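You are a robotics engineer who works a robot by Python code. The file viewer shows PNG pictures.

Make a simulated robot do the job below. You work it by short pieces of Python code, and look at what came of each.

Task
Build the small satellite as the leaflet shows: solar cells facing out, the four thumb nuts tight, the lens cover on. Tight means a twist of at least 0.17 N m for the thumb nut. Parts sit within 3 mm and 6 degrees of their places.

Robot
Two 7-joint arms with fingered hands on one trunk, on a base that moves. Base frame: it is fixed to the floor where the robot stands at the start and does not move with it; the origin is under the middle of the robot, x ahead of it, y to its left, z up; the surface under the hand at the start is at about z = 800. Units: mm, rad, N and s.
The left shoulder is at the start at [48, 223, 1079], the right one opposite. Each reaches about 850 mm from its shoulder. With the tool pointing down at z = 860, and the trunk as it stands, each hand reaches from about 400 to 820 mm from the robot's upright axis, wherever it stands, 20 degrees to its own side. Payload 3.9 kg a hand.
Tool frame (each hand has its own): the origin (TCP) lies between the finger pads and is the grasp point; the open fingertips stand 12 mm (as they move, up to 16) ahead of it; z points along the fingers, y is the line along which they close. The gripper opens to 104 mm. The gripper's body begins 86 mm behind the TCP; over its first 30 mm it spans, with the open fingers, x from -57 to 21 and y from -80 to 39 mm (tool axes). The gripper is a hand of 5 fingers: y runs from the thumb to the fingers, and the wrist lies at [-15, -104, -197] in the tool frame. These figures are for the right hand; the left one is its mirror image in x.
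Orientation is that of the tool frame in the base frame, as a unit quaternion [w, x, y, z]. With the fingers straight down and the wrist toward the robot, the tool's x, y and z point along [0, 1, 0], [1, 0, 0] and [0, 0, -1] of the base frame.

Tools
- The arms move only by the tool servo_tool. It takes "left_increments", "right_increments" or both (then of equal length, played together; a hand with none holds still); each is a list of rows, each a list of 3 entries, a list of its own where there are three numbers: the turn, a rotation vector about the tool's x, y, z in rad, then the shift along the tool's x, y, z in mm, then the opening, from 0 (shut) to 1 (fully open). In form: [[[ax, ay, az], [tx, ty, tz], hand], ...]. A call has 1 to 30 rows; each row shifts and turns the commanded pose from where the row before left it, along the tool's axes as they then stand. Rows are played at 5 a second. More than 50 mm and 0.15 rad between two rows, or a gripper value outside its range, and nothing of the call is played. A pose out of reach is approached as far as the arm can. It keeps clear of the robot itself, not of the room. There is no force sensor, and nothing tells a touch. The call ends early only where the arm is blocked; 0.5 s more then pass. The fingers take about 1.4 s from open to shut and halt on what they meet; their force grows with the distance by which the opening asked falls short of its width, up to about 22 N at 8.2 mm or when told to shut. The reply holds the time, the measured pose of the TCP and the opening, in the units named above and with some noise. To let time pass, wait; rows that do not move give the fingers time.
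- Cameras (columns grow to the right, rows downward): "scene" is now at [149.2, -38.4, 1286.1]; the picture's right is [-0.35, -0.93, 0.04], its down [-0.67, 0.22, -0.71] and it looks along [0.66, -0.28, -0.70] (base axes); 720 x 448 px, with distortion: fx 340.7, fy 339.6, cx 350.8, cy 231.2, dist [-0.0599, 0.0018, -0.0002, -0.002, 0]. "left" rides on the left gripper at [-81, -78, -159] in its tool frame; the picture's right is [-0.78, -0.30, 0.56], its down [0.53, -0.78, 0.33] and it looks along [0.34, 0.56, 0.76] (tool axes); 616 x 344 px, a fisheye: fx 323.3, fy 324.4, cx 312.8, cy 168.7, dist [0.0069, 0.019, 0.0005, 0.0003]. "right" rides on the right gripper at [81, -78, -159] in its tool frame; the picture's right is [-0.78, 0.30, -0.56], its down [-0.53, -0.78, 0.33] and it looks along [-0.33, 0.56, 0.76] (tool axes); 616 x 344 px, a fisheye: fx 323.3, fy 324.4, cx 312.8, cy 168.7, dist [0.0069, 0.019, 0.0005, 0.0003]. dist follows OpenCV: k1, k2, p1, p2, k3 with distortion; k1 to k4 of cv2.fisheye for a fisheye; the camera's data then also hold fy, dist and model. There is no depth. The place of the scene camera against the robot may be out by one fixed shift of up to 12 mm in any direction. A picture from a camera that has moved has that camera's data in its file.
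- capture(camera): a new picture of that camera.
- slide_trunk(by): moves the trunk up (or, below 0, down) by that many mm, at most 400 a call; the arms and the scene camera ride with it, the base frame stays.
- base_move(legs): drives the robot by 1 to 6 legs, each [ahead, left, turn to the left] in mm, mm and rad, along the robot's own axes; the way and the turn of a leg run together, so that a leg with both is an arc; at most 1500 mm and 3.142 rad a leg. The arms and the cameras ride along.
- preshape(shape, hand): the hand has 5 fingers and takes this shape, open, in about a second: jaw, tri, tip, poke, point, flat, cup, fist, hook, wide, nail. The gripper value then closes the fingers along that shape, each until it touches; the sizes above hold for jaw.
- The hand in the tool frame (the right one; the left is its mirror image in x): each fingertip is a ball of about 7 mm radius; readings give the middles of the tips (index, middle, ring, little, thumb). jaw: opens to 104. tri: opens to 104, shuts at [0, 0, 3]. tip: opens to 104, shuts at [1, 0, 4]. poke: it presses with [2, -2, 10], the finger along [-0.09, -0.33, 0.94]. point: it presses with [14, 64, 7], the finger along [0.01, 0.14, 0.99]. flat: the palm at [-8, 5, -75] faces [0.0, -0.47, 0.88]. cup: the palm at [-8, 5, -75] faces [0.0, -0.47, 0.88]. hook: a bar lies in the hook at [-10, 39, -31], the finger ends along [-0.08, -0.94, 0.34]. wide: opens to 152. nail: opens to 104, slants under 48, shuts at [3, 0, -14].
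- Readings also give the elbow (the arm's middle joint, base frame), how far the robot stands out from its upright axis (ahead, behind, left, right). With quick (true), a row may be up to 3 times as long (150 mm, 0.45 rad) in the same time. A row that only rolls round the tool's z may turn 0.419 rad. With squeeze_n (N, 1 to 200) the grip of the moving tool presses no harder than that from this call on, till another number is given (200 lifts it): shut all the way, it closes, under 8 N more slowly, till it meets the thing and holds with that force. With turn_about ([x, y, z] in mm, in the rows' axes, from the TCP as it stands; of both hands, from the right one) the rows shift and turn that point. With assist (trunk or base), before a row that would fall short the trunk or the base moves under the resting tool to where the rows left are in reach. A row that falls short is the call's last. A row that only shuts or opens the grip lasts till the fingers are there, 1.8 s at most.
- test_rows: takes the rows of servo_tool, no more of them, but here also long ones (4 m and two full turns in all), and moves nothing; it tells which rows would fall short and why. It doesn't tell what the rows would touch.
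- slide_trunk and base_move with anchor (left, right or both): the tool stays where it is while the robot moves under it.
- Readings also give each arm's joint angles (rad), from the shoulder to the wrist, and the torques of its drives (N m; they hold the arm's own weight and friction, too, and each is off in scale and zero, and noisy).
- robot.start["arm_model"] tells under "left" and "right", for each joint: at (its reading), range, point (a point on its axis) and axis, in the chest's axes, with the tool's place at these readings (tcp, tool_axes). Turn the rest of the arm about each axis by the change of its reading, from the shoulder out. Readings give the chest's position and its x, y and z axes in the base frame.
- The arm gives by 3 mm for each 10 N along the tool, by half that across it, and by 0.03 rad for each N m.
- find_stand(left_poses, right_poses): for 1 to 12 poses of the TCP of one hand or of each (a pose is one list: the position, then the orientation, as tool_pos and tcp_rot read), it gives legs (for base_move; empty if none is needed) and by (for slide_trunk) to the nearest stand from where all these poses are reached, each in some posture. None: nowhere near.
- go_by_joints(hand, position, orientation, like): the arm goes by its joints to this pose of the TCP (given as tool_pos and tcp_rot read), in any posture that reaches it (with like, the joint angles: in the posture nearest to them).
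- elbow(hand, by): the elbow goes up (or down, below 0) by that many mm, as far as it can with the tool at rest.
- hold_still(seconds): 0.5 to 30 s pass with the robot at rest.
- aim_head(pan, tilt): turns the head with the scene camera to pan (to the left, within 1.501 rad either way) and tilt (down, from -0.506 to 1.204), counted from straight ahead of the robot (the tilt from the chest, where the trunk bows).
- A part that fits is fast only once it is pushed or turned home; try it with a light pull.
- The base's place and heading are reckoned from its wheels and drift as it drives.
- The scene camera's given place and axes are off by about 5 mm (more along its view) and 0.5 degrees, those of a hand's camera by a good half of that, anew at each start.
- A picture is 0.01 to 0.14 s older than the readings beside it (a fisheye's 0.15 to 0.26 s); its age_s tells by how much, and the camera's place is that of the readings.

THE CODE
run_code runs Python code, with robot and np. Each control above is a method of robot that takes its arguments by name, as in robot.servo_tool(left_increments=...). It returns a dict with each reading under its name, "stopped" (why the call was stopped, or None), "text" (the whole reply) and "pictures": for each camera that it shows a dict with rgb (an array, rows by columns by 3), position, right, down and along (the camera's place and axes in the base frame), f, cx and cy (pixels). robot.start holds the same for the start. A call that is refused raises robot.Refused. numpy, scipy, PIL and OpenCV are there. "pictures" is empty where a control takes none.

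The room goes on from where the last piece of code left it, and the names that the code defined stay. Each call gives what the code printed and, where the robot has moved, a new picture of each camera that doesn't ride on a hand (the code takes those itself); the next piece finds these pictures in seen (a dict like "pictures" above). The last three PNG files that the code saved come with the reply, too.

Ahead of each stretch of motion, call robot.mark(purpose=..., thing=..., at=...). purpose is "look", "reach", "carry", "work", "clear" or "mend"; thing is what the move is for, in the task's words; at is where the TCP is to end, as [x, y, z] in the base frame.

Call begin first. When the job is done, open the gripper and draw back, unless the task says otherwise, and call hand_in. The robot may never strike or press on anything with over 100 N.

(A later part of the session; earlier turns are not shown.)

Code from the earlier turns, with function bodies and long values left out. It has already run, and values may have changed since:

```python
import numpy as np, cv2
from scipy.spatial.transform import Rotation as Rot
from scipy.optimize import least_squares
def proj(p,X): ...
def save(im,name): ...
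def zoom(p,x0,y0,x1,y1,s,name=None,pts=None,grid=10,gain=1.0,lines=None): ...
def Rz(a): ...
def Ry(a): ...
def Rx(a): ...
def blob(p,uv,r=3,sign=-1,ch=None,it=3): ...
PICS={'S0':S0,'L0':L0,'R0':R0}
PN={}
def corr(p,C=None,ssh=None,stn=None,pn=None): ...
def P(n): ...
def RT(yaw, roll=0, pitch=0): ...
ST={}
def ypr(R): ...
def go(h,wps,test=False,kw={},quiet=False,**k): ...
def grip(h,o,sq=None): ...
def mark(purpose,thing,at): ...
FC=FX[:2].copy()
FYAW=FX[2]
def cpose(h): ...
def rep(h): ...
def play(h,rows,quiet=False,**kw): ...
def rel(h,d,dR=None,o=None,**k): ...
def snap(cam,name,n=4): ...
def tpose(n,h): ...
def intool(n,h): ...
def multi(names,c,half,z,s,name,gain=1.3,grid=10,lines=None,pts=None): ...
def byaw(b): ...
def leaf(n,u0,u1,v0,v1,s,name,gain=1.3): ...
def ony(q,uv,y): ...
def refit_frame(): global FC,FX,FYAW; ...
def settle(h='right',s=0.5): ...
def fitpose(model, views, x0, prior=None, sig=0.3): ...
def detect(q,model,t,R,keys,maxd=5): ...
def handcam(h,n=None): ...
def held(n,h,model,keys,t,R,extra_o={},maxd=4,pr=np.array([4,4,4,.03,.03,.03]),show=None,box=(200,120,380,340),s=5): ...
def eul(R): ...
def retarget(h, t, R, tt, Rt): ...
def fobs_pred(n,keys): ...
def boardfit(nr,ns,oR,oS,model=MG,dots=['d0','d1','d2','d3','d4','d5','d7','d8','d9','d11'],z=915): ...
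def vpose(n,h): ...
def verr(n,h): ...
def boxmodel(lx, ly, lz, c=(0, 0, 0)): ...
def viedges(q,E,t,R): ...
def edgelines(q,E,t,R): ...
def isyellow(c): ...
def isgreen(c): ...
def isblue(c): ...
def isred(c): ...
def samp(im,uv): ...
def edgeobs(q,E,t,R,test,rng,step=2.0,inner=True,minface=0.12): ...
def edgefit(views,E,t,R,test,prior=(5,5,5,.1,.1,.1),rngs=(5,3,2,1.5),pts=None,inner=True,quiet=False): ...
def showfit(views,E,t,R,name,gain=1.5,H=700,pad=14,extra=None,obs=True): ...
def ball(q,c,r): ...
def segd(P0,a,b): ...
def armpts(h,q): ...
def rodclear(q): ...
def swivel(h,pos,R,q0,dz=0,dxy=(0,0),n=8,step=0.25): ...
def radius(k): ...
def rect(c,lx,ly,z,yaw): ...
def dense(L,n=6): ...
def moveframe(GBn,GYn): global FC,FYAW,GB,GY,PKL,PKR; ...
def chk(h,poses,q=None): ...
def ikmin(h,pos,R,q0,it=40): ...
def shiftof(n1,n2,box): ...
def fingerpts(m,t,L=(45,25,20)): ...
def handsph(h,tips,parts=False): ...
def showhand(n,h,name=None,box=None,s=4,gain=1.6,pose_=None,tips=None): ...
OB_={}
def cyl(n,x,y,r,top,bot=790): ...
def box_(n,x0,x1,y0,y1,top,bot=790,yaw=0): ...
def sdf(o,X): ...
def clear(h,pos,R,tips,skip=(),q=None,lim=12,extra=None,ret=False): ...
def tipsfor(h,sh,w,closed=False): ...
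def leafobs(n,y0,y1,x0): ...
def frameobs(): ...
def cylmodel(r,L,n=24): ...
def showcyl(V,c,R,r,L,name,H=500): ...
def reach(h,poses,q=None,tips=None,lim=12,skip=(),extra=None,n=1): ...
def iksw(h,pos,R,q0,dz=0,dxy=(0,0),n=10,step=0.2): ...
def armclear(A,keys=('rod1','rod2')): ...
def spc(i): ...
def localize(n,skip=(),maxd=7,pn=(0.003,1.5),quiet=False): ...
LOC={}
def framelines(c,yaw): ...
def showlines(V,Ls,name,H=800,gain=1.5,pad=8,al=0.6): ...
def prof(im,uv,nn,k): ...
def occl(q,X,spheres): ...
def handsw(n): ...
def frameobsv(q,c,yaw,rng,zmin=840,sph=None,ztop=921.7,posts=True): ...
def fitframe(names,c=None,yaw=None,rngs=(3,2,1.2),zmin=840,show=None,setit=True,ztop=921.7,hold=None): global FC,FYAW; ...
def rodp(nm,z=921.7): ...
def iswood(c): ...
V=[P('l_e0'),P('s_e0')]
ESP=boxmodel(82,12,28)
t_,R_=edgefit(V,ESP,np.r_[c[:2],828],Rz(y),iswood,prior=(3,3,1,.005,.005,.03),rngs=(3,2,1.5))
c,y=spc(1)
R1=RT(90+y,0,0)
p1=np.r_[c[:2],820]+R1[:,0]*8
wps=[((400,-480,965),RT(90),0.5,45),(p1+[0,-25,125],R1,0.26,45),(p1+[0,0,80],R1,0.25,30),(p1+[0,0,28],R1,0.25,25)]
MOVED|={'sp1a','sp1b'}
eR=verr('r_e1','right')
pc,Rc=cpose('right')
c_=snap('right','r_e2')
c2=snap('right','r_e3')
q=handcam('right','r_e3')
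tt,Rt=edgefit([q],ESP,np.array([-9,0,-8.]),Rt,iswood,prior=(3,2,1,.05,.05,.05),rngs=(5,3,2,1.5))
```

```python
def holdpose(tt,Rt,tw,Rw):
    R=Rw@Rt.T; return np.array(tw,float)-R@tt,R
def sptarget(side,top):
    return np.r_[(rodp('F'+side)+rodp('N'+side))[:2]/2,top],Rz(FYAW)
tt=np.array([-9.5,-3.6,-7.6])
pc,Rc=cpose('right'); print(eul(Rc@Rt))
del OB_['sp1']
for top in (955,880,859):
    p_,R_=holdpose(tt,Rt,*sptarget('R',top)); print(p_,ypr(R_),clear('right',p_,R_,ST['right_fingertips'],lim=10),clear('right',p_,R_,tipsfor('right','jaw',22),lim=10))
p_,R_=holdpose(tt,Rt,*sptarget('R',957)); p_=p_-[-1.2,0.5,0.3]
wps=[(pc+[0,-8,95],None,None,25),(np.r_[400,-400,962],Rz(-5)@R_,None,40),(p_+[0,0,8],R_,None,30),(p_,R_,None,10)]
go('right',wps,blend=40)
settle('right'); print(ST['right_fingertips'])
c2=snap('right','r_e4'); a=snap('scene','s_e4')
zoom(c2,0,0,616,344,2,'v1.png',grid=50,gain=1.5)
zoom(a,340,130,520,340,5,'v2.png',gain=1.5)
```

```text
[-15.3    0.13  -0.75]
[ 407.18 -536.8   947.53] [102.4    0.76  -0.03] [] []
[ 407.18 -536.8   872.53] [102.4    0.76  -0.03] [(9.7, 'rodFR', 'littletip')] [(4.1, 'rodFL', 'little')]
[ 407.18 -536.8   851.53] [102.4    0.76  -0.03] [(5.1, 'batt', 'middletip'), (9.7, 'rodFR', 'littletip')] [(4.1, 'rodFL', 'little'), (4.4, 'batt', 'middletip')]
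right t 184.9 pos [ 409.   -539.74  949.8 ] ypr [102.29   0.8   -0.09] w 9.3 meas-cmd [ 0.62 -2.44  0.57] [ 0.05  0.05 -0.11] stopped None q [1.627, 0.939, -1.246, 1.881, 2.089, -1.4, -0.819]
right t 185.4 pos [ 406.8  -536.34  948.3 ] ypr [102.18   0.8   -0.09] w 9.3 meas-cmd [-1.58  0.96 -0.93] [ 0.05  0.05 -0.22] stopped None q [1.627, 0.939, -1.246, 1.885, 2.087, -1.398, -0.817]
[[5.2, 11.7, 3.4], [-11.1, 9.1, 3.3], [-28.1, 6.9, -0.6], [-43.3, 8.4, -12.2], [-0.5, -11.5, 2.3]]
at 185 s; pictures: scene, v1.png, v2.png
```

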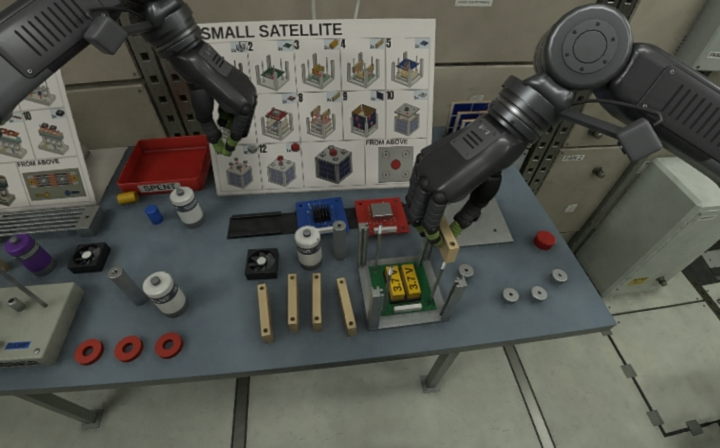

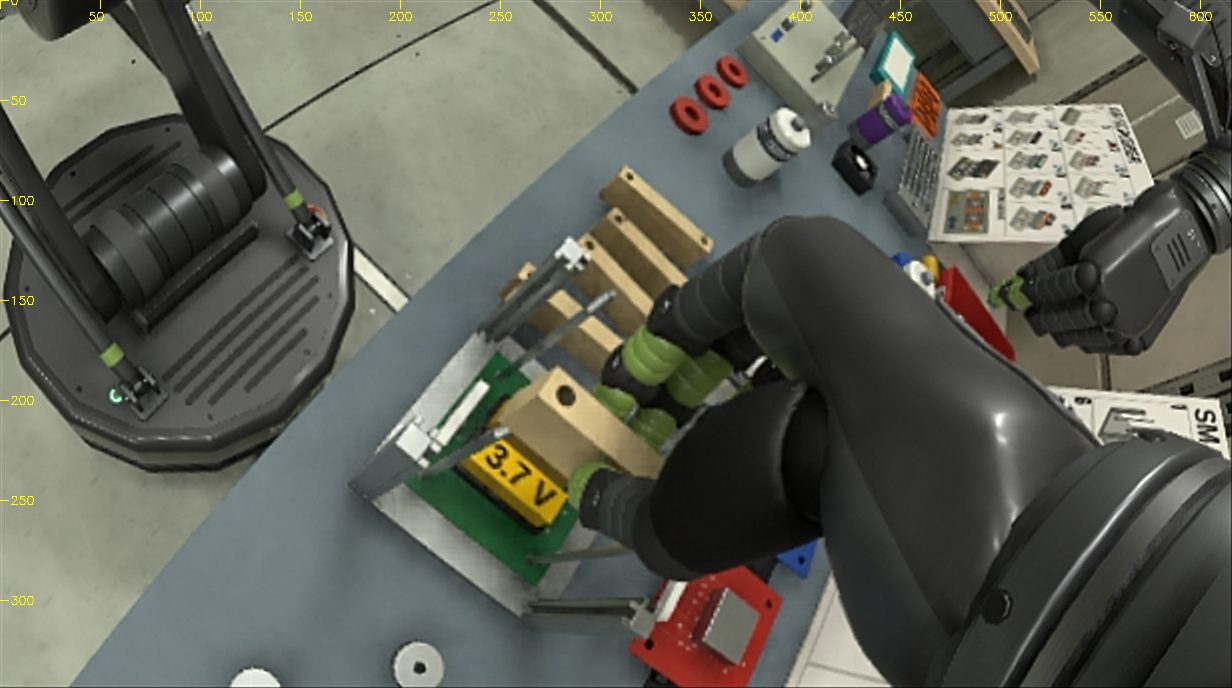

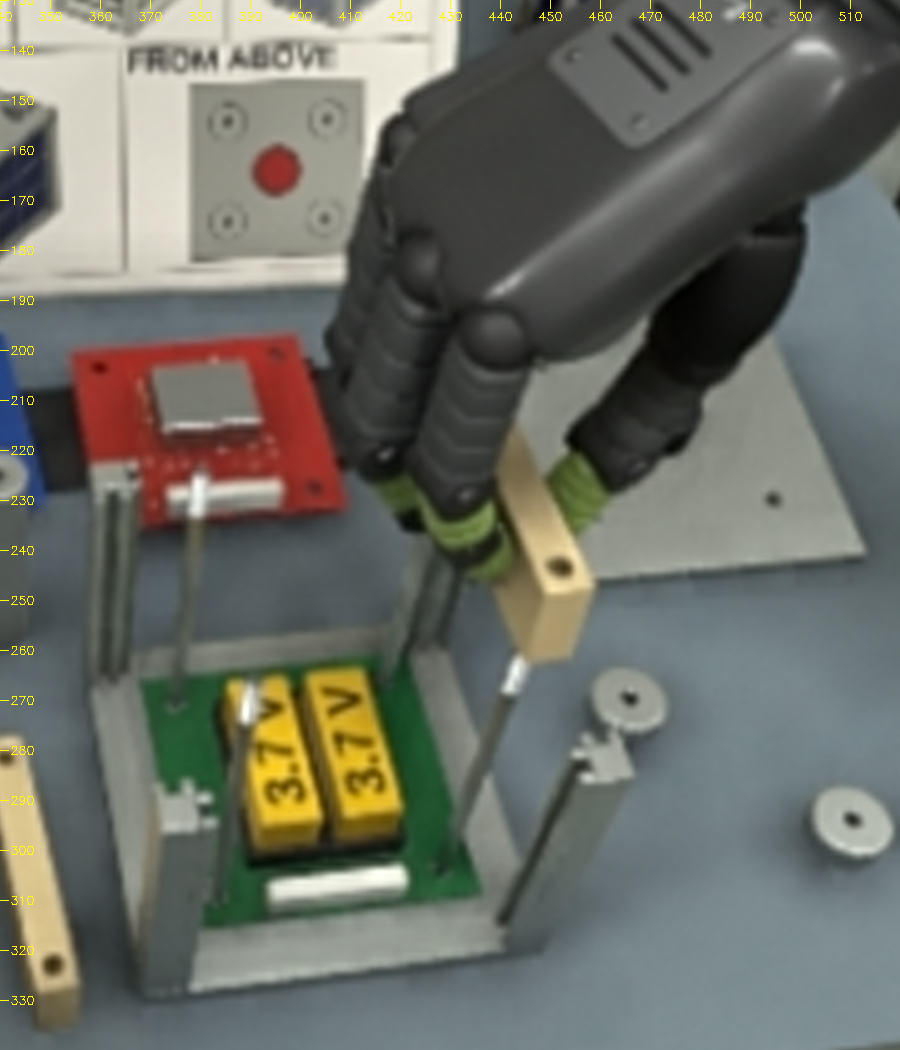

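```python
lib19=r'''
def joint(names,zmin=840,rngs=(4,2.5,1.5,1.2),hold=None,pn=(0.003,1.5),fprior=(2,2,1),ztop=921.7,skip=(),quiet=False):
    global FC,FYAW
    for n in names: localize(n,quiet=True,skip=skip)
    x=np.r_[FC[:2],FYAW,np.concatenate([PN.get(n,np.zeros(6)) for n in names])]; x0=x[:3].copy()
    SP=[handsw(n) if hold is None else np.vstack([handsw(n),hold]) for n in names]
    for rng in rngs:
        OB=[]
        for i,n in enumerate(names):
            q=corr(PICS[n],pn=x[3+6*i:9+6*i]); o=frameobsv(q,x[:2],x[2],rng if q['model']=='fisheye' else max(1.0,0.6*rng),zmin,SP[i],ztop)
            OB.append([np.array(z) for z in zip(*o)] if o else None)
        def f(x):
            r=[(x[:3]-x0)/fprior]
            for i,n in enumerate(names):
                p_=x[3+6*i:9+6*i]; q=corr(PICS[n],pn=p_); r+=[p_[:3]/pn[0],p_[3:]/pn[1]]
                if n in LOC: X,U,w=LOC[n]; r.append(((proj(q,X)-U)*w[:,None]/0.25).ravel())
                if OB[i]: M,U,N,w=OB[i]; r.append(((proj(q,M@Rz(x[2]).T+[x[0],x[1],0])-U)*N).sum(1)*w/0.6)
            return np.concatenate(r)
        s=least_squares(f,x,loss='cauchy',f_scale=1.2 if rng<3 else 2.5,x_scale=[1,1,1]+([1e-3]*3+[1]*3)*len(names)); x=s.x
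    for i,n in enumerate(names): PN[n]=x[3+6*i:9+6*i].copy()
    FC=x[:2].copy(); FYAW=float(x[2]); frameobs()
    if not quiet: print('frame',x[:3],[(n,len(o[0]) if o else 0,len(LOC[n][0]) if n in LOC else 0,np.round(PN[n]*[1e3,1e3,1e3,1,1,1],1).tolist()) for n,o in zip(names,OB)])
_edgeobs=edgeobs if '_edgeobs' not in globals() else _edgeobs
OCC={'shrink':3.0}
def edgeobs(q,E,t,R,test,rng,step=2.0,inner=True,minface=0.12):
    O=_edgeobs(q,E,t,R,test,rng,step,inner,minface)
    if O and q.get('name') in PICS and np.linalg.norm(q['position'])>400:
        sp=handsw(q['name']).copy(); sp[:,3]-=OCC['shrink']; X=np.array([o[0] for o in O])@R.T+t
        v=X-q['position']; X=X-8*v/np.linalg.norm(v,axis=1,keepdims=True); m=occl(q,X,sp); O=[o for o,k in zip(O,m) if not k]
    return O
def holeobs(V,t,R,M,maxd=2.5,r=3.0,ch=None):
    out=[]
    for q in V:
        X=np.array(M)@R.T+t; oc=occl(q,X+[0,0,2],handsw(q['name'])); ms=[];us=[]
        for m,x,o in zip(M,X,oc):
            if o: continue
            uv=proj(q,x); b=blob(q,uv,max(2.5,r*1.4*q['f']/np.linalg.norm(x-q['position'])),-1,ch=ch)
            if b is not None and np.hypot(*(b-uv))<maxd: ms.append(m); us.append(b)
        if ms: out.append((q,ms,us))
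    return out
def boxsph(t,R,lx,ly,lz):
    r=min(lx,ly,lz)/2; g=np.meshgrid(*[np.linspace(-l/2+r,l/2-r,max(1,int(l/r)-1)) for l in(lx,ly,lz)]); X=np.stack([a.ravel() for a in g],1)+[0,0,-lz/2]
    return np.c_[X@R.T+t,np.full(len(X),r*1.25)]
def fitsp(names,t,R,show='v1.png',side=None):
    V=[P(n) for n in names]
    t,R=edgefit(V,ESP,t,R,iswood,prior=(3,3,3,.05,.05,.05),rngs=(5,3,2),quiet=True)
    ho=holeobs(V,t,R,[np.array([34,0,0.]),np.array([-34,0,0.])])
    t,R=edgefit(V,ESP,t,R,iswood,prior=(3,3,3,.05,.05,.05),rngs=(2,1.5),pts=ho)
    print('holes',[(q['name'],np.round(proj(q,np.array(M)@R.T+t)-U,2).tolist()) for q,M,U in ho])
    ex=[]
    if side:
        for nm,sx in(('F',34),('N',-34)):
            r_=rodp(nm+side); print(nm,'bottom hole-rod',t+R@[sx,0,-28]-r_,'top',(t+R@[sx,0,0]-r_)[:2]); ex.append(np.linspace(r_,r_-[0,0,60],6))
    if show: showfit(V,ESP,t,R,show,gain=1.5,pad=25,extra=ex,H=800)
    return t,R
'''
exec(lib19); open('lib.py','a').write(lib19)
tw,Rw=sptarget('R',957)
joint(['r_e4','s_e4'],hold=boxsph(tw,Rw,82,12,28))
eR=verr('r_e4','right')
tw,Rw=fitsp(['r_e4','s_e4'],tw,Rw,side='R')
pv,Rv=vpose('r_e4','right'); print('in tool',Rv.T@(tw-pv),eul(Rv.T@Rw))
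showlines([P('r_e4'),P('s_e4')],framelines(FC,FYAW),'v2.png',H=800)
```

```text
frame [ 416.7  -504.03    0.64] [('r_e4', 181, 10, [2.0, -4.6, -4.0, 0.1, 4.3, -0.6]), ('s_e4', 194, 21, [-0.4, 0.8, -0.2, 0.6, 0.2, 0.0])]
vision [ 406.25 -536.15  947.76] [102.12   0.59  -0.07] vis-cmd [-2.13  1.15 -1.47] [ 0.08 -0.15 -0.28]
edgefit [ 417.04 -537.69  956.82] [ 2.51 -2.45  0.9 ] n [68, 88] med 0.14 sd [0.06 0.07 0.11 0.23 0.19 0.15]
holes [('r_e4', [[0.31, 0.46]]), ('s_e4', [[-0.28, 0.02]])]
F bottom hole-rod [-0.46  0.2   6.61] top [-0.07  1.42]
N bottom hole-rod [-0.39 -1.97  7.68] top [-0.01 -0.75]
in tool [-10.14  -3.76  -9.17] [   9.63    2.42 -179.69]
at 185 s; pictures: v1.png, v2.png
```

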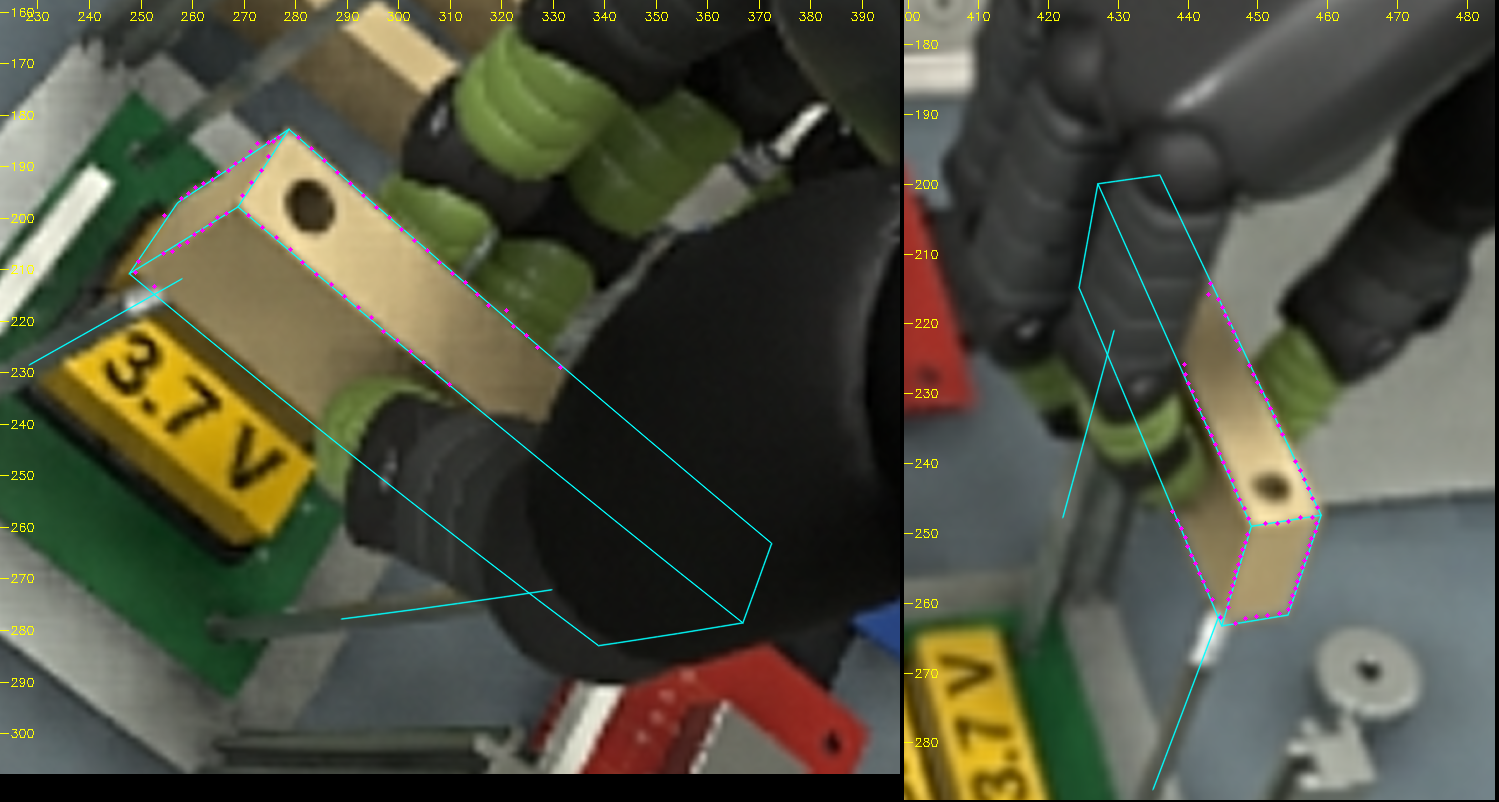

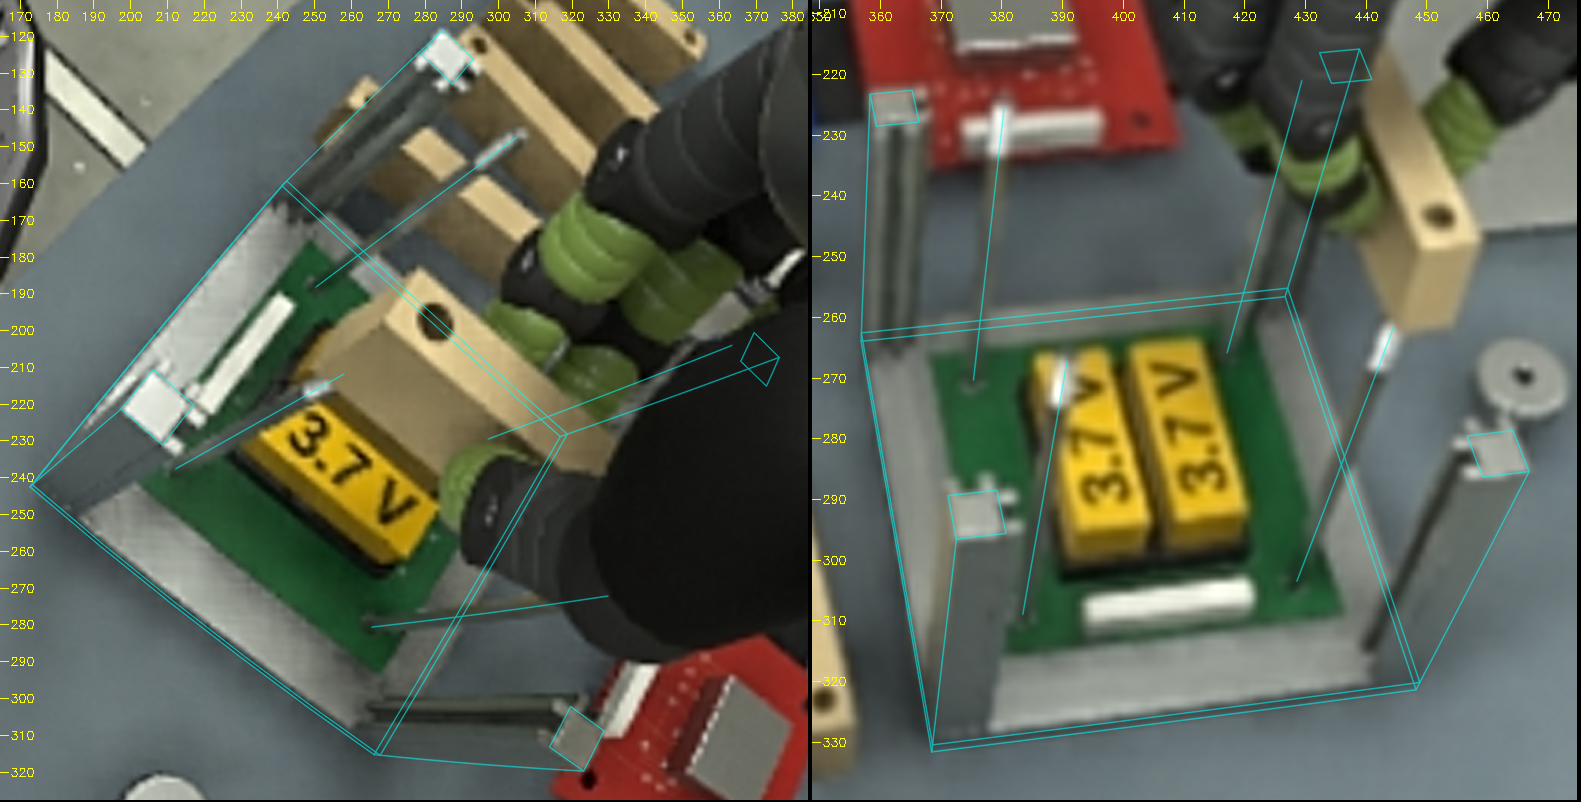

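```python
t2,R2=sptarget('R',952)
pn_,Rn_=retarget('right',tw,Rw,t2,R2)
go('right',[(pn_,Rn_,None,5)]); settle('right')
c2=snap('right','r_e5'); a=snap('scene','s_e5')
joint(['r_e5','s_e5'],hold=boxsph(t2,R2,82,12,28))
eR=verr('r_e5','right')
tw,Rw=fitsp(['r_e5','s_e5'],t2,R2,side='R')
pv,Rv=vpose('r_e5','right'); print('in tool',Rv.T@(tw-pv),eul(Rv.T@Rw))
```

```text
right t 186.2 pos [ 408.8  -537.44  944.4 ] ypr [100.67  -0.34  -2.39] w 9.2 meas-cmd [ 0.25 -0.41  0.09] [0.06 0.23 0.13] stopped None q [1.595, 0.974, -1.234, 1.906, 2.087, -1.344, -0.829]
right t 186.7 pos [ 408.6  -537.34  944.4 ] ypr [100.67  -0.34  -2.39] w 8.3 meas-cmd [ 0.05 -0.31  0.09] [0.06 0.23 0.13] stopped None q [1.593, 0.974, -1.232, 1.906, 2.087, -1.344, -0.831]
frame [ 416.83 -504.03    0.63] [('r_e5', 180, 7, [2.0, -4.3, -2.1, -0.6, 3.2, -3.0]), ('s_e5', 194, 21, [-0.4, 0.9, -0.1, 0.6, 0.2, 0.0])]
vision [ 407.08 -535.92  943.24] [100.49  -0.71  -2.44] vis-cmd [-1.47  1.1  -1.07] [ 0.18 -0.12 -0.05]
edgefit [ 417.75 -538.9   952.58] [1.57 1.61 1.72] n [68, 84] med 0.18 sd [0.06 0.09 0.13 0.26 0.22 0.17]
holes [('r_e5', [[0.38, 0.26]]), ('s_e5', [[-0.19, 0.13]])]
F bottom hole-rod [-0.34  0.48  1.88] top [ 0.52 -0.29]
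N bottom hole-rod [-0.29 -0.7   3.92] top [ 0.57 -1.46]
in tool [-10.06  -4.48  -9.42] [   8.94    0.91 -177.96]
at 187 s; pictures: scene, v1.png
```

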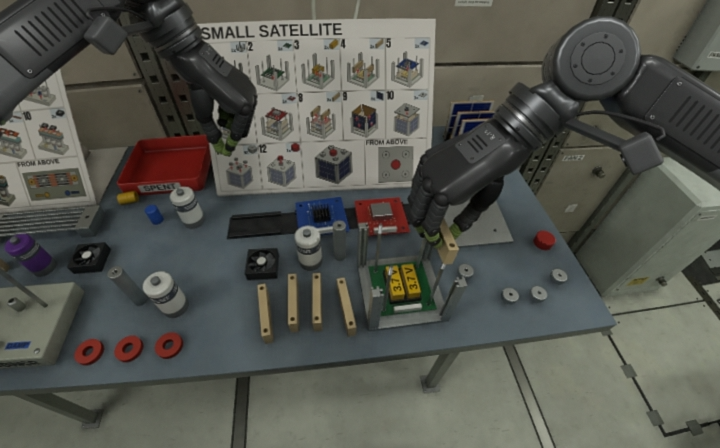

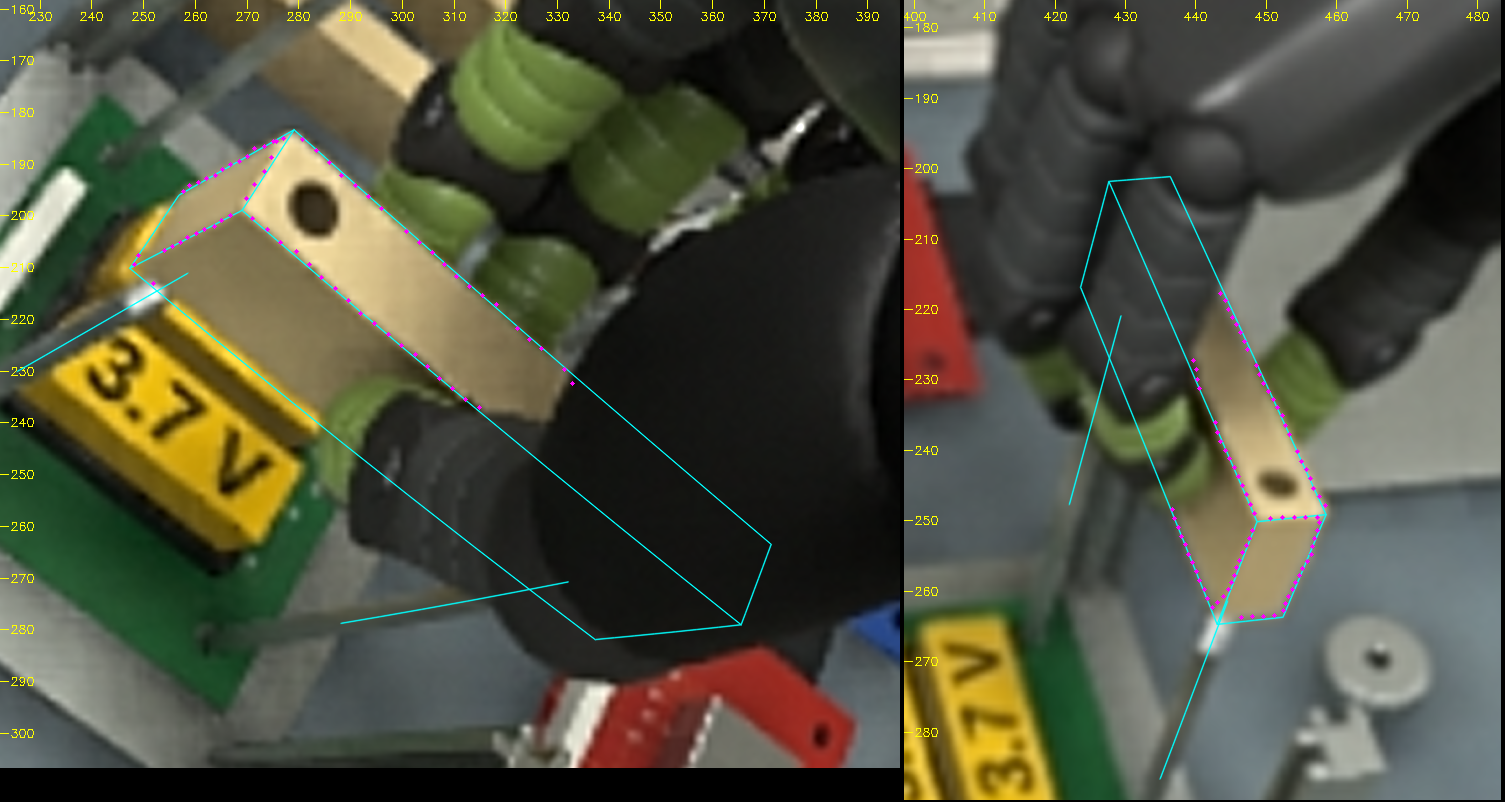

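```python
def spmove(h,tw,Rw,side,top,frac=0.75):
    t2,R2=sptarget(side,top)
    Rm=Rot.from_rotvec(Rot.from_matrix(Rw@R2.T).as_rotvec()*frac).as_matrix()@R2
    tm=tw+Rw@[0,0,-28]-Rm@[0,0,-28]
    return retarget(h,tm,Rm,t2,R2)
pa,Ra=spmove('right',tw,Rw,'R',951.0)
go('right',[(pa,Ra,None,3),(pa+[0,0,-11],None,None,3)],blend=0.3); settle('right')
print(ST['right_fingertips'])
c2=snap('right','r_e6'); a=snap('scene','s_e6')
t2,R2=sptarget('R',940)
joint(['r_e6','s_e6'],hold=boxsph(t2,R2,82,12,28))
eR=verr('r_e6','right')
tw,Rw=fitsp(['r_e6','s_e6'],t2,R2,side='R')
pv,Rv=vpose('r_e6','right'); print('in tool',Rv.T@(tw-pv),eul(Rv.T@Rw))
```

```text
right t 188.2 pos [ 408.   -536.44  931.3 ] ypr [100.09  -1.46  -0.91] w 7.6 meas-cmd [-0.44 -0.04 -0.19] [-0.01  0.17  0.24] stopped None q [1.578, 0.977, -1.246, 1.936, 2.037, -1.314, -0.815]
right t 188.7 pos [ 408.   -536.44  931.3 ] ypr [100.2   -1.36  -1.03] w 8.2 meas-cmd [-0.44 -0.04 -0.19] [0.09 0.3  0.36] stopped None q [1.578, 0.977, -1.246, 1.936, 2.037, -1.316, -0.817]
[[5.9, 11.1, 3.8], [-11.1, 9.1, 3.3], [-28.7, 6.0, -0.3], [-43.3, 8.4, -12.2], [1.6, -11.7, 2.5]]
frame [ 417.05 -504.16    0.52] [('r_e6', 167, 6, [2.2, -5.0, -1.8, -0.0, 1.8, -1.6]), ('s_e6', 181, 20, [-0.0, 0.8, -0.2, 0.6, 0.1, 0.1])]
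vision [ 406.95 -534.83  930.02] [99.96 -1.66 -1.11] vis-cmd [-1.49  1.58 -1.46] [0.22 0.01 0.12]
edgefit [ 417.09 -537.58  939.14] [ 0.05 -0.12  0.47] n [62, 90] med 0.16 sd [0.06 0.08 0.11 0.24 0.21 0.16]
holes [('r_e6', [[0.34, 0.34]]), ('s_e6', [[0.0, 0.26]])]
F bottom hole-rod [ -0.5    0.23 -10.84] top [-0.27  0.29]
N bottom hole-rod [ -0.5    0.8  -10.28] top [-0.27  0.86]
in tool [-9.78 -4.3  -8.92] [   9.91    1.5  -178.09]
at 189 s; pictures: scene, v1.png
```

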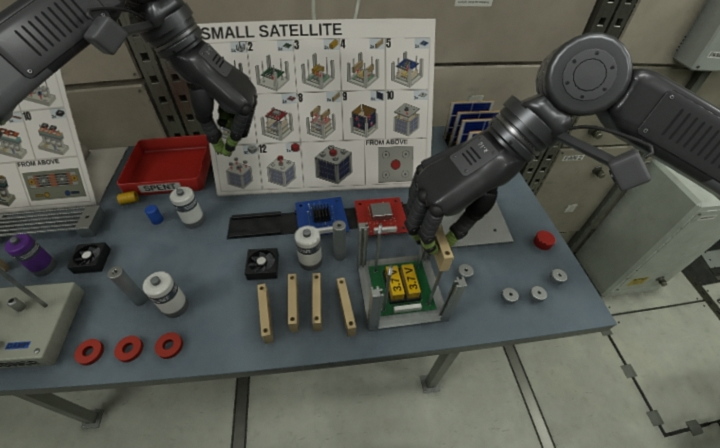

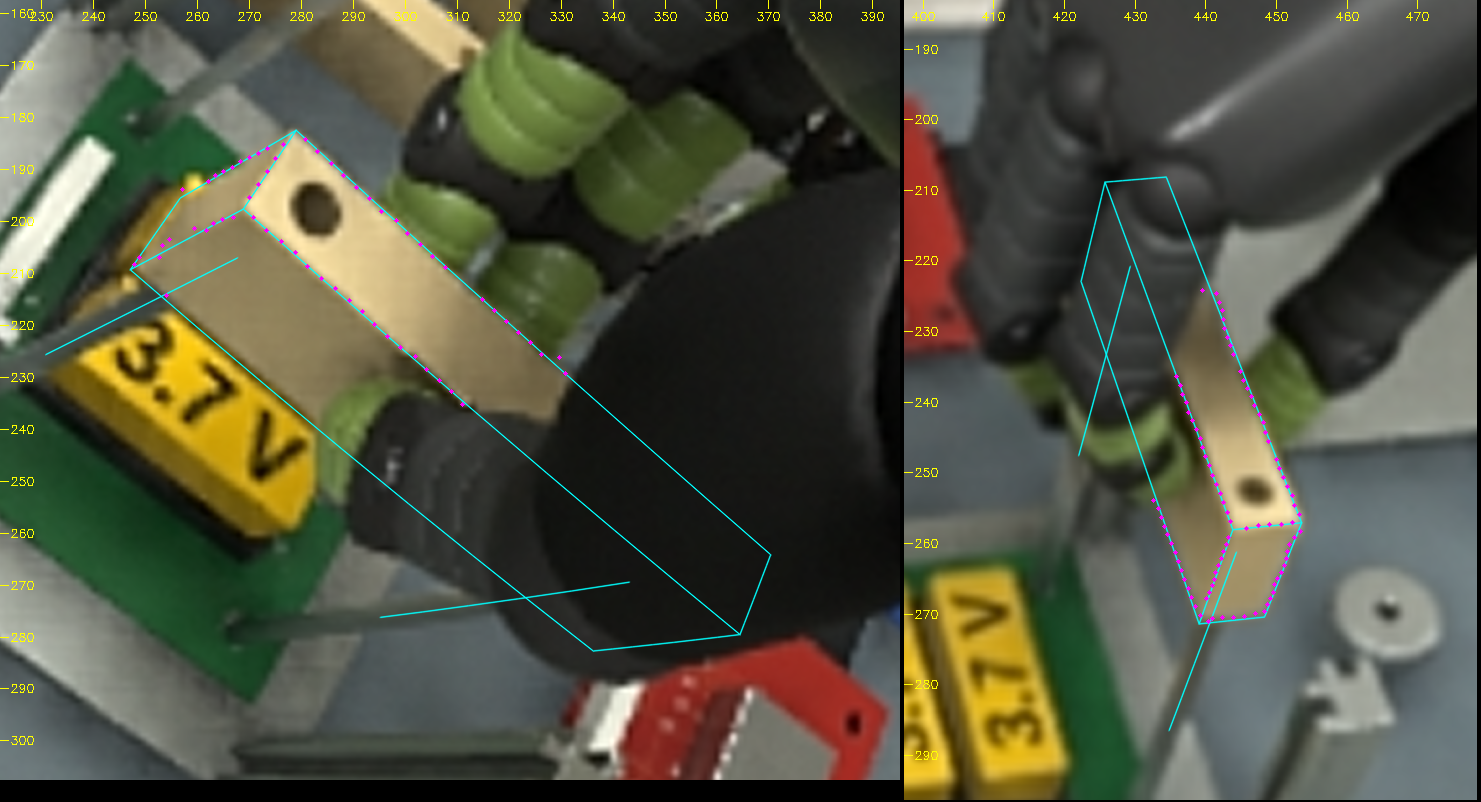

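```python
pc,Rc=cpose('right')
go('right',[(pc+[0.3,-0.4,-15],None,None,6),(pc+[0.3,-0.4,-80],None,None,12)],blend=5); settle('right')
print(ST['right_fingertips'])
c2=snap('right','r_e7'); a=snap('scene','s_e7')
t2,R2=sptarget('R',859)
joint(['r_e7','s_e7'],hold=boxsph(t2,R2,82,12,28))
eR=verr('r_e7','right')
tw,Rw=fitsp(['r_e7','s_e7'],t2,R2,side='R')
zoom(a,340,170,520,340,5,'v2.png',gain=1.5)
```

```text
right t 191.2 pos [ 407.1  -537.24  852.1 ] ypr [99.97 -1.47 -1.02] w 3.8 meas-cmd [-1.64 -0.44  0.61] [0.1  0.18 0.13] stopped None q [1.44, 0.993, -1.333, 1.943, 1.93, -1.176, -0.913]
right t 191.7 pos [ 408.6  -536.54  851.4 ] ypr [99.97 -1.47 -1.02] w 3.5 meas-cmd [-0.14  0.26 -0.09] [0.1  0.18 0.13] stopped None q [1.44, 0.991, -1.333, 1.944, 1.93, -1.176, -0.911]
[[5.7, 8.8, 4.0], [-10.4, 8.6, 5.0], [-27.4, 8.6, -0.3], [-43.6, 11.3, -11.9], [0.3, -10.9, 2.8]]
frame [ 416.76 -502.98    0.55] [('r_e7', 131, 3, [1.3, -0.9, -1.1, -0.3, 3.8, -1.6]), ('s_e7', 156, 20, [-1.0, 0.8, -0.6, 0.7, 0.6, -0.1])]
vision [ 406.69 -533.41  850.63] [99.97 -1.54 -1.15] vis-cmd [-2.04  3.4  -0.85] [0.24 0.13 0.13]
edgefit [ 422.57 -537.44  860.54] [3.63 0.1  7.37] n [11, 14] med 0.21 sd [0.2  0.58 0.62 0.88 0.92 0.92]
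holes []
F bottom hole-rod [  1.55   1.18 -93.3 ] top [5.14 1.36]
N bottom hole-rod [  2.25  -2.45 -84.57] top [ 5.84 -2.28]
at 192 s; pictures: scene, v1.png, v2.png
```

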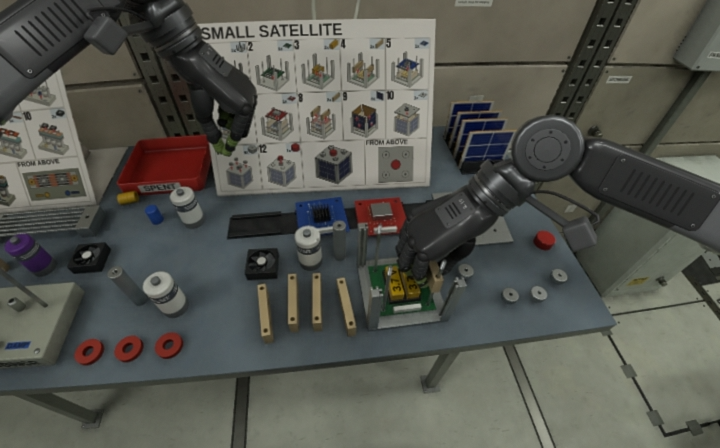

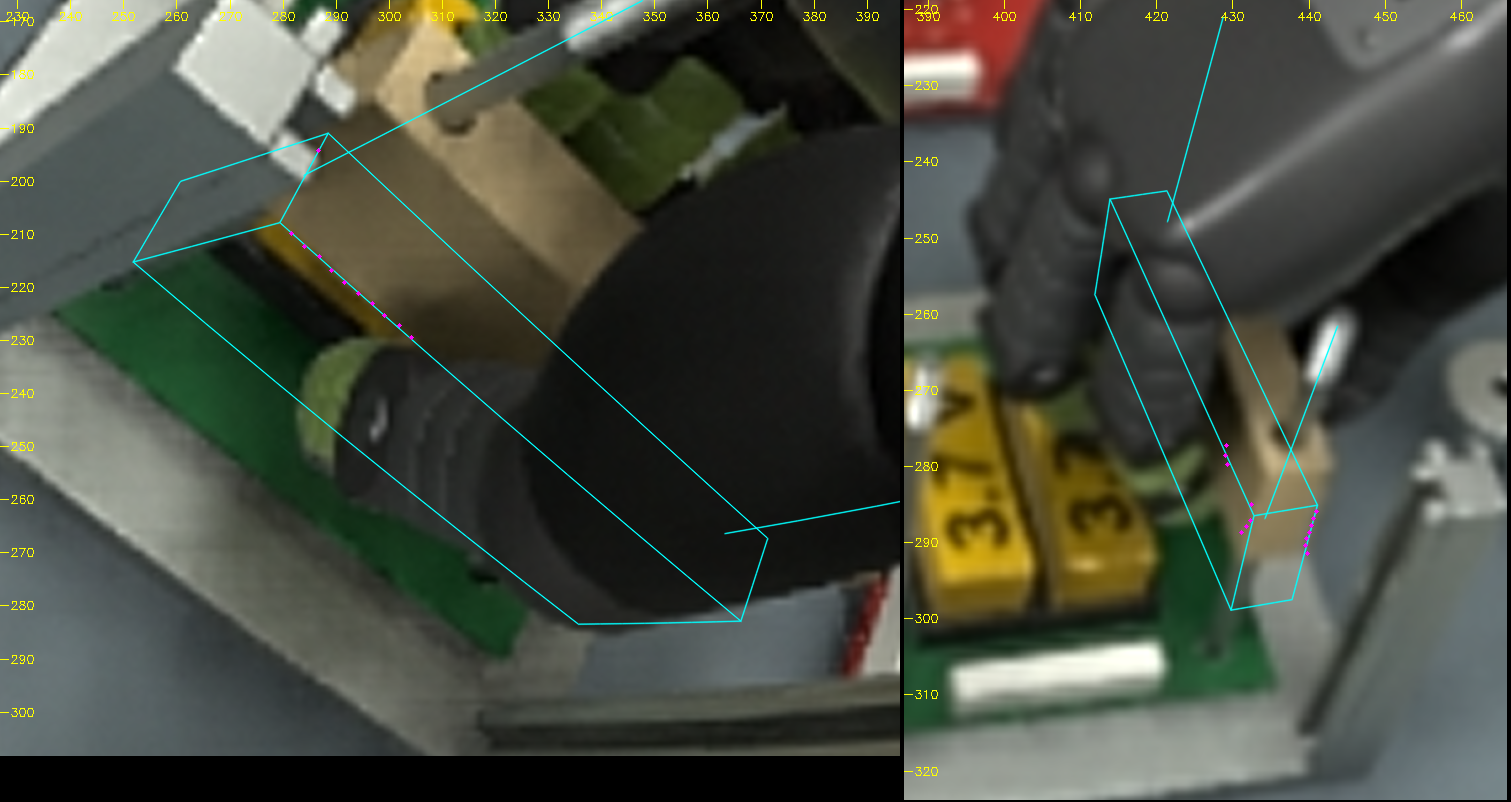

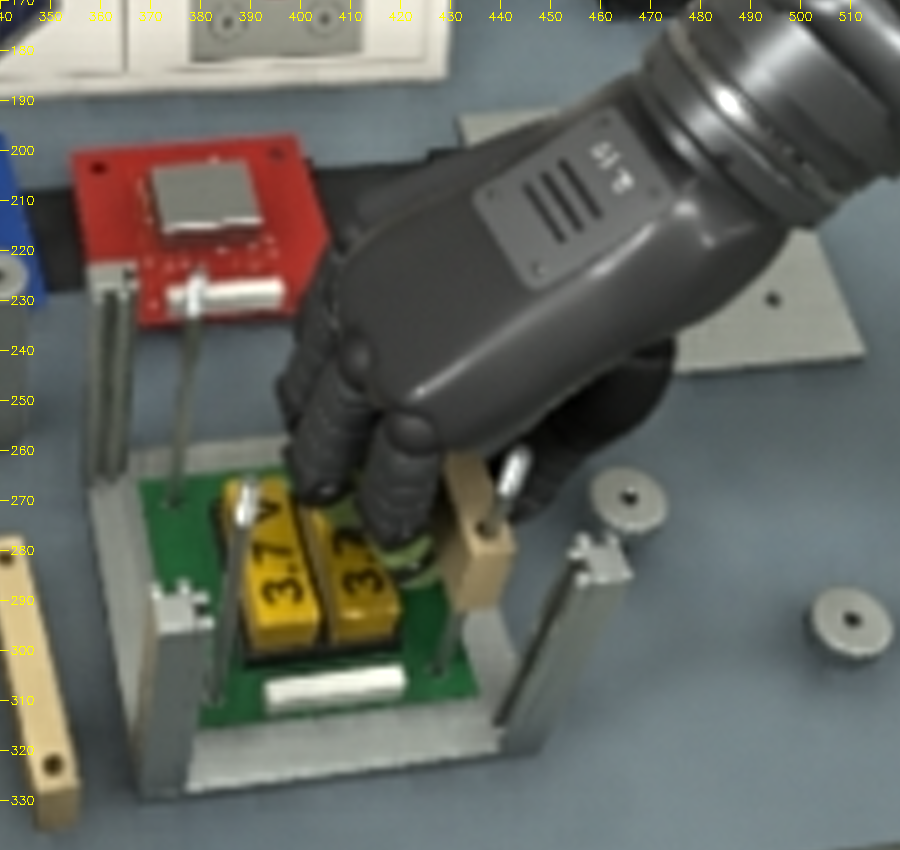

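```python
play('right',[[[0,0,0],[0,0,0],0.12],[[0,0,0],[0,0,0],0.2],[[0,0,0],[0,0,0],0.22]])
print(ST['right_fingertips'])
c2=snap('right','r_e8'); a=snap('scene','s_e8')
save(np.hstack([zoom(c2,200,130,400,330,4,gain=1.7),zoom(a,360,220,480,340,800/120+1e-3,gain=1.5)[:800]]),'v1.png')
```

```text
right t 193.2 pos [ 408.7  -536.54  851.6 ] ypr [99.97 -1.47 -1.02] w 21.0 meas-cmd [-0.04  0.26  0.11] [0.1  0.18 0.13] stopped None q [1.44, 0.991, -1.333, 1.944, 1.93, -1.176, -0.911]
[[6.0, 18.7, 3.9], [-10.8, 18.2, 4.6], [-27.9, 19.0, -0.2], [-43.5, 19.7, -11.9], [-0.5, -18.6, 3.1]]
at 193 s; pictures: scene, v1.png
```

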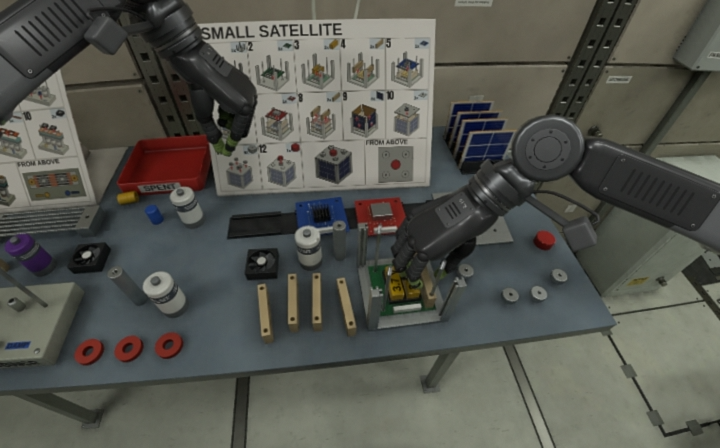

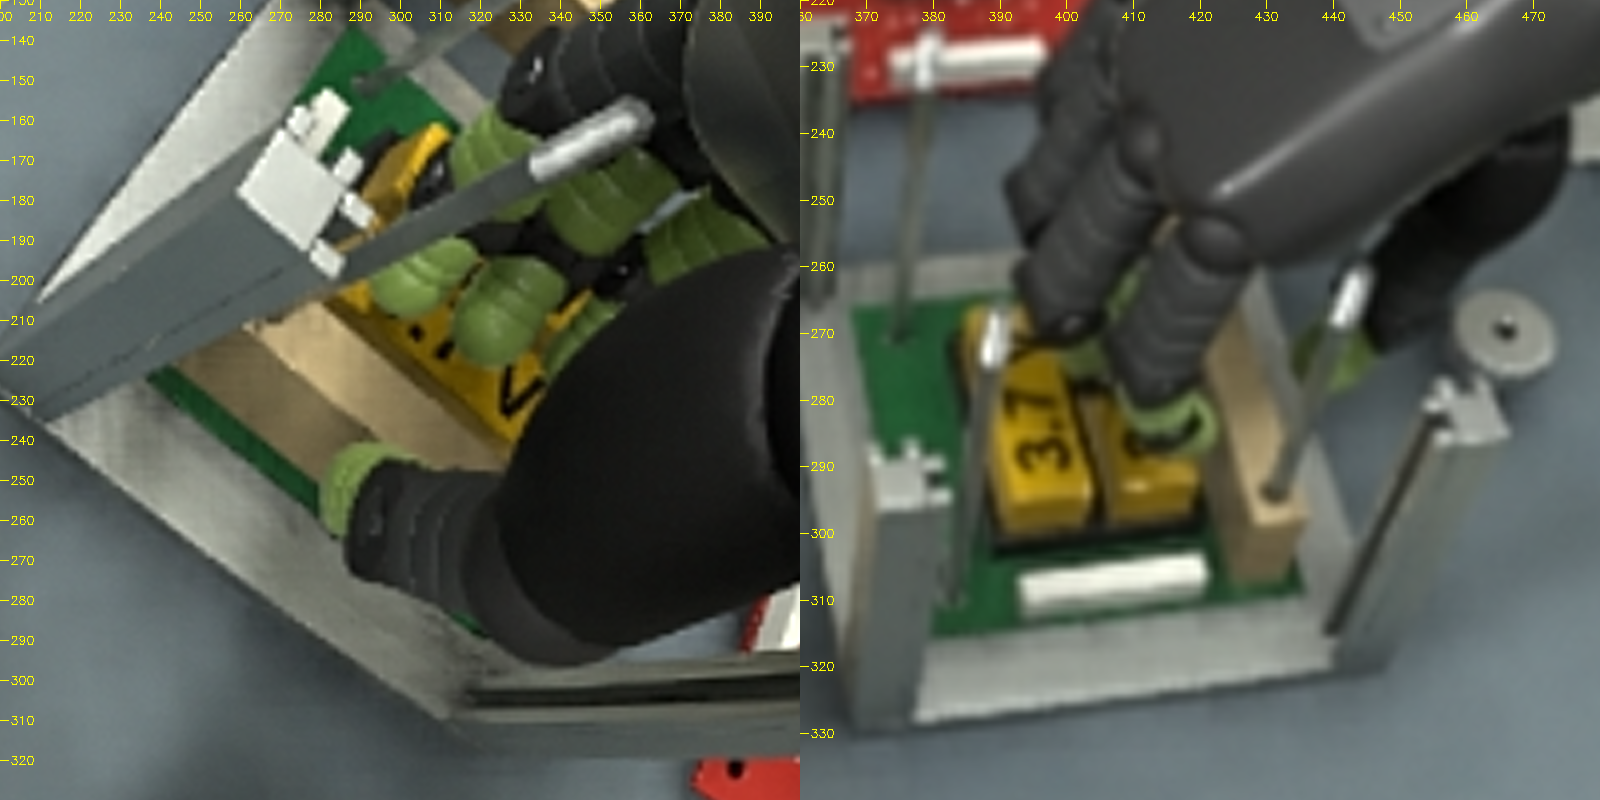

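```python
TIPS_H=[[5.9, 11.1, 3.8], [-11.1, 9.1, 3.3], [-28.7, 6.0, -0.3], [-43.3, 8.4, -12.2], [1.6, -11.7, 2.5]]
SH_H=handsph('right',TIPS_H); SH_O=tipsfor('right','jaw',21)
def sweep(h,poses,Ts,skip=(),lim=8):
    d={}
    for p_,R_ in poses:
        for T in Ts:
            for v,k,n in clear(h,p_,R_,T,skip=skip,lim=lim): d[k]=min(d.get(k,(99,'')),(v,n))
    return d
for yw in (10,4):
  for sh in (9,13,17):
    for pit in (0,-6):
        Rt_=Rx(-pit)@Rz(yw)@Ry(180); tt_=Rx(-pit)@np.array([-sh,-sh*np.sin(np.radians(yw))-2,-8.5])
        print(yw,sh,pit,sweep('right',[holdpose(tt_,Rt_,*sptarget('L',top)) for top in (858,875,895,915)],[SH_H,SH_O]))
c,y=spc(2)
for sh in (12,16):
    R1=RT(90+y,0,0); p1=np.r_[c[:2],819.5]+R1[:,0]*sh; print(clear('right',p1,R1,tipsfor('right','jaw',23),skip=['table','sp2'],lim=12))
```

```text
10 9 0 {'batt': (3.8, 'thumbtip'), 'postFL': (6.9, 'littletip')}
10 9 -6 {'batt': (2.0, 'thumbtip'), 'postFL': (6.7, 'littletip'), 'rodFL': (7.3, 'littletip')}
10 13 0 {'batt': (3.8, 'thumbtip')}
10 13 -6 {'batt': (2.0, 'thumbtip')}
10 17 0 {'postNL': (4.4, 'index'), 'batt': (3.8, 'thumbtip'), 'rodNL': (5.4, 'indextip')}
10 17 -6 {'batt': (2.0, 'thumbtip'), 'postNL': (4.5, 'index'), 'rodNL': (5.6, 'indextip')}
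4 9 0 {'rodFL': (4.1, 'littletip'), 'postFL': (4.7, 'littletip'), 'batt': (3.8, 'thumbtip')}
4 9 -6 {'rodFL': (2.8, 'littletip'), 'postFL': (3.5, 'little'), 'batt': (2.0, 'thumbtip')}
4 13 0 {'batt': (3.8, 'thumbtip'), 'rodFL': (4.8, 'littletip')}
4 13 -6 {'rodFL': (3.6, 'littletip'), 'batt': (2.0, 'thumbtip'), 'postFL': (6.7, 'little')}
4 17 0 {'batt': (3.8, 'thumbtip'), 'rodFL': (6.6, 'littletip'), 'rodNL': (6.9, 'indextip')}
4 17 -6 {'batt': (2.0, 'thumbtip'), 'rodFL': (5.5, 'littletip'), 'rodNL': (7.2, 'indextip'), 'postNL': (7.6, 'index')}
[(2.0, 'sp3', 'thumbtip')]
[(1.6, 'sp3', 'thumbtip')]
at 193 s; pictures: none, as the robot has not moved
```

```python
def sp_approach(i,sh=12,pit=3,o=0.21,e=(-1.4,1.3,0.3),first=None,lat=0):
    c,y=spc(i); R1=RT(90+y,0,pit); p1=np.r_[c[:2],819.5]+R1[:,0]*sh+Rz(y)@[0,lat,0]-np.array(e)
    pc,Rc=cpose('right'); MOVED.update({'sp%da'%i,'sp%db'%i})
    mark('reach','spacer',p1)
    wps=(first or [])+[(np.r_[p1[:2],950],R1,o,40),(p1+[0,0,26],R1,o,28)]
    go('right',wps,blend=22); settle('right'); print(ST['right_fingertips'])
    n='r_sp%da'%i; snap('right',n); snap('scene','s_sp%da'%i); localize(n); eR=verr(n,'right')
    q=handcam('right',n); pc,Rc=cpose('right'); t0=Rc.T@(np.r_[c[:2],828.1]-pc-eR)
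    tt,Rt=edgefit([q],ESP,t0,Rc.T@Rz(y),iswood,prior=(3,3,0.1,.005,.005,.01),rngs=(4,3,2,1.5))
    print('expected',t0,'want',Rc.T@(np.r_[c[:2],828.1]-pc-np.array(e)))
    zoom(PICS[n],160,100,460,344,4,'v1.png',gain=1.5,lines=edgelines(q,ESP,tt,Rt))
    return p1,R1,Rc@tt+pc-np.r_[c[:2],828.1]+np.array(e)
pc,Rc=cpose('right')
mark('clear','spacer',pc+[0,0,100])
p1,R1,d1=sp_approach(2,first=[(pc+[0,0,50],None,None,18),(pc+[0,0,105],None,None,30)])
print('correction',d1)
```

```text
right t 197.6 pos [ 386.09 -303.64  846.8 ] ypr [97.    0.06  2.87] w 21.1 meas-cmd [ 0.88 -1.21  1.6 ] [0.13 0.08 0.23] stopped None q [1.592, 0.332, -1.538, 1.815, 1.604, -1.014, -0.251]
right t 198.1 pos [ 385.69 -302.94  845.1 ] ypr [97.11  0.08  3.09] w 21.1 meas-cmd [ 0.48 -0.51 -0.1 ] [-0.1   0.07  0.34] stopped None q [1.59, 0.33, -1.539, 1.813, 1.602, -1.014, -0.251]
[[6.0, 18.7, 3.9], [-10.8, 18.2, 4.6], [-27.9, 19.0, -0.2], [-43.6, 20.8, -12.3], [-0.5, -18.6, 3.1]]
r_sp2a loc 4 med 0.24 [ 0.25  0.61 -1.09 -1.71  1.31 -0.8 ] bad {'fan1'}
vision [ 384.2  -301.39  844.91] [96.87  0.09  2.96] vis-cmd [-1.01  1.04 -0.29] [0.02 0.1  0.11]
edgefit [-12.11   1.15  16.78] [  0.16  -3.67 179.98] n [103] med 0.25 sd [0.06 0.07 0.03 0.21 0.09 0.13]
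expected [-11.65   1.18  16.77] want [-12.     0.91  17.38]
correction [0.08 0.28 0.59]
at 198 s; pictures: scene, v1.png
```

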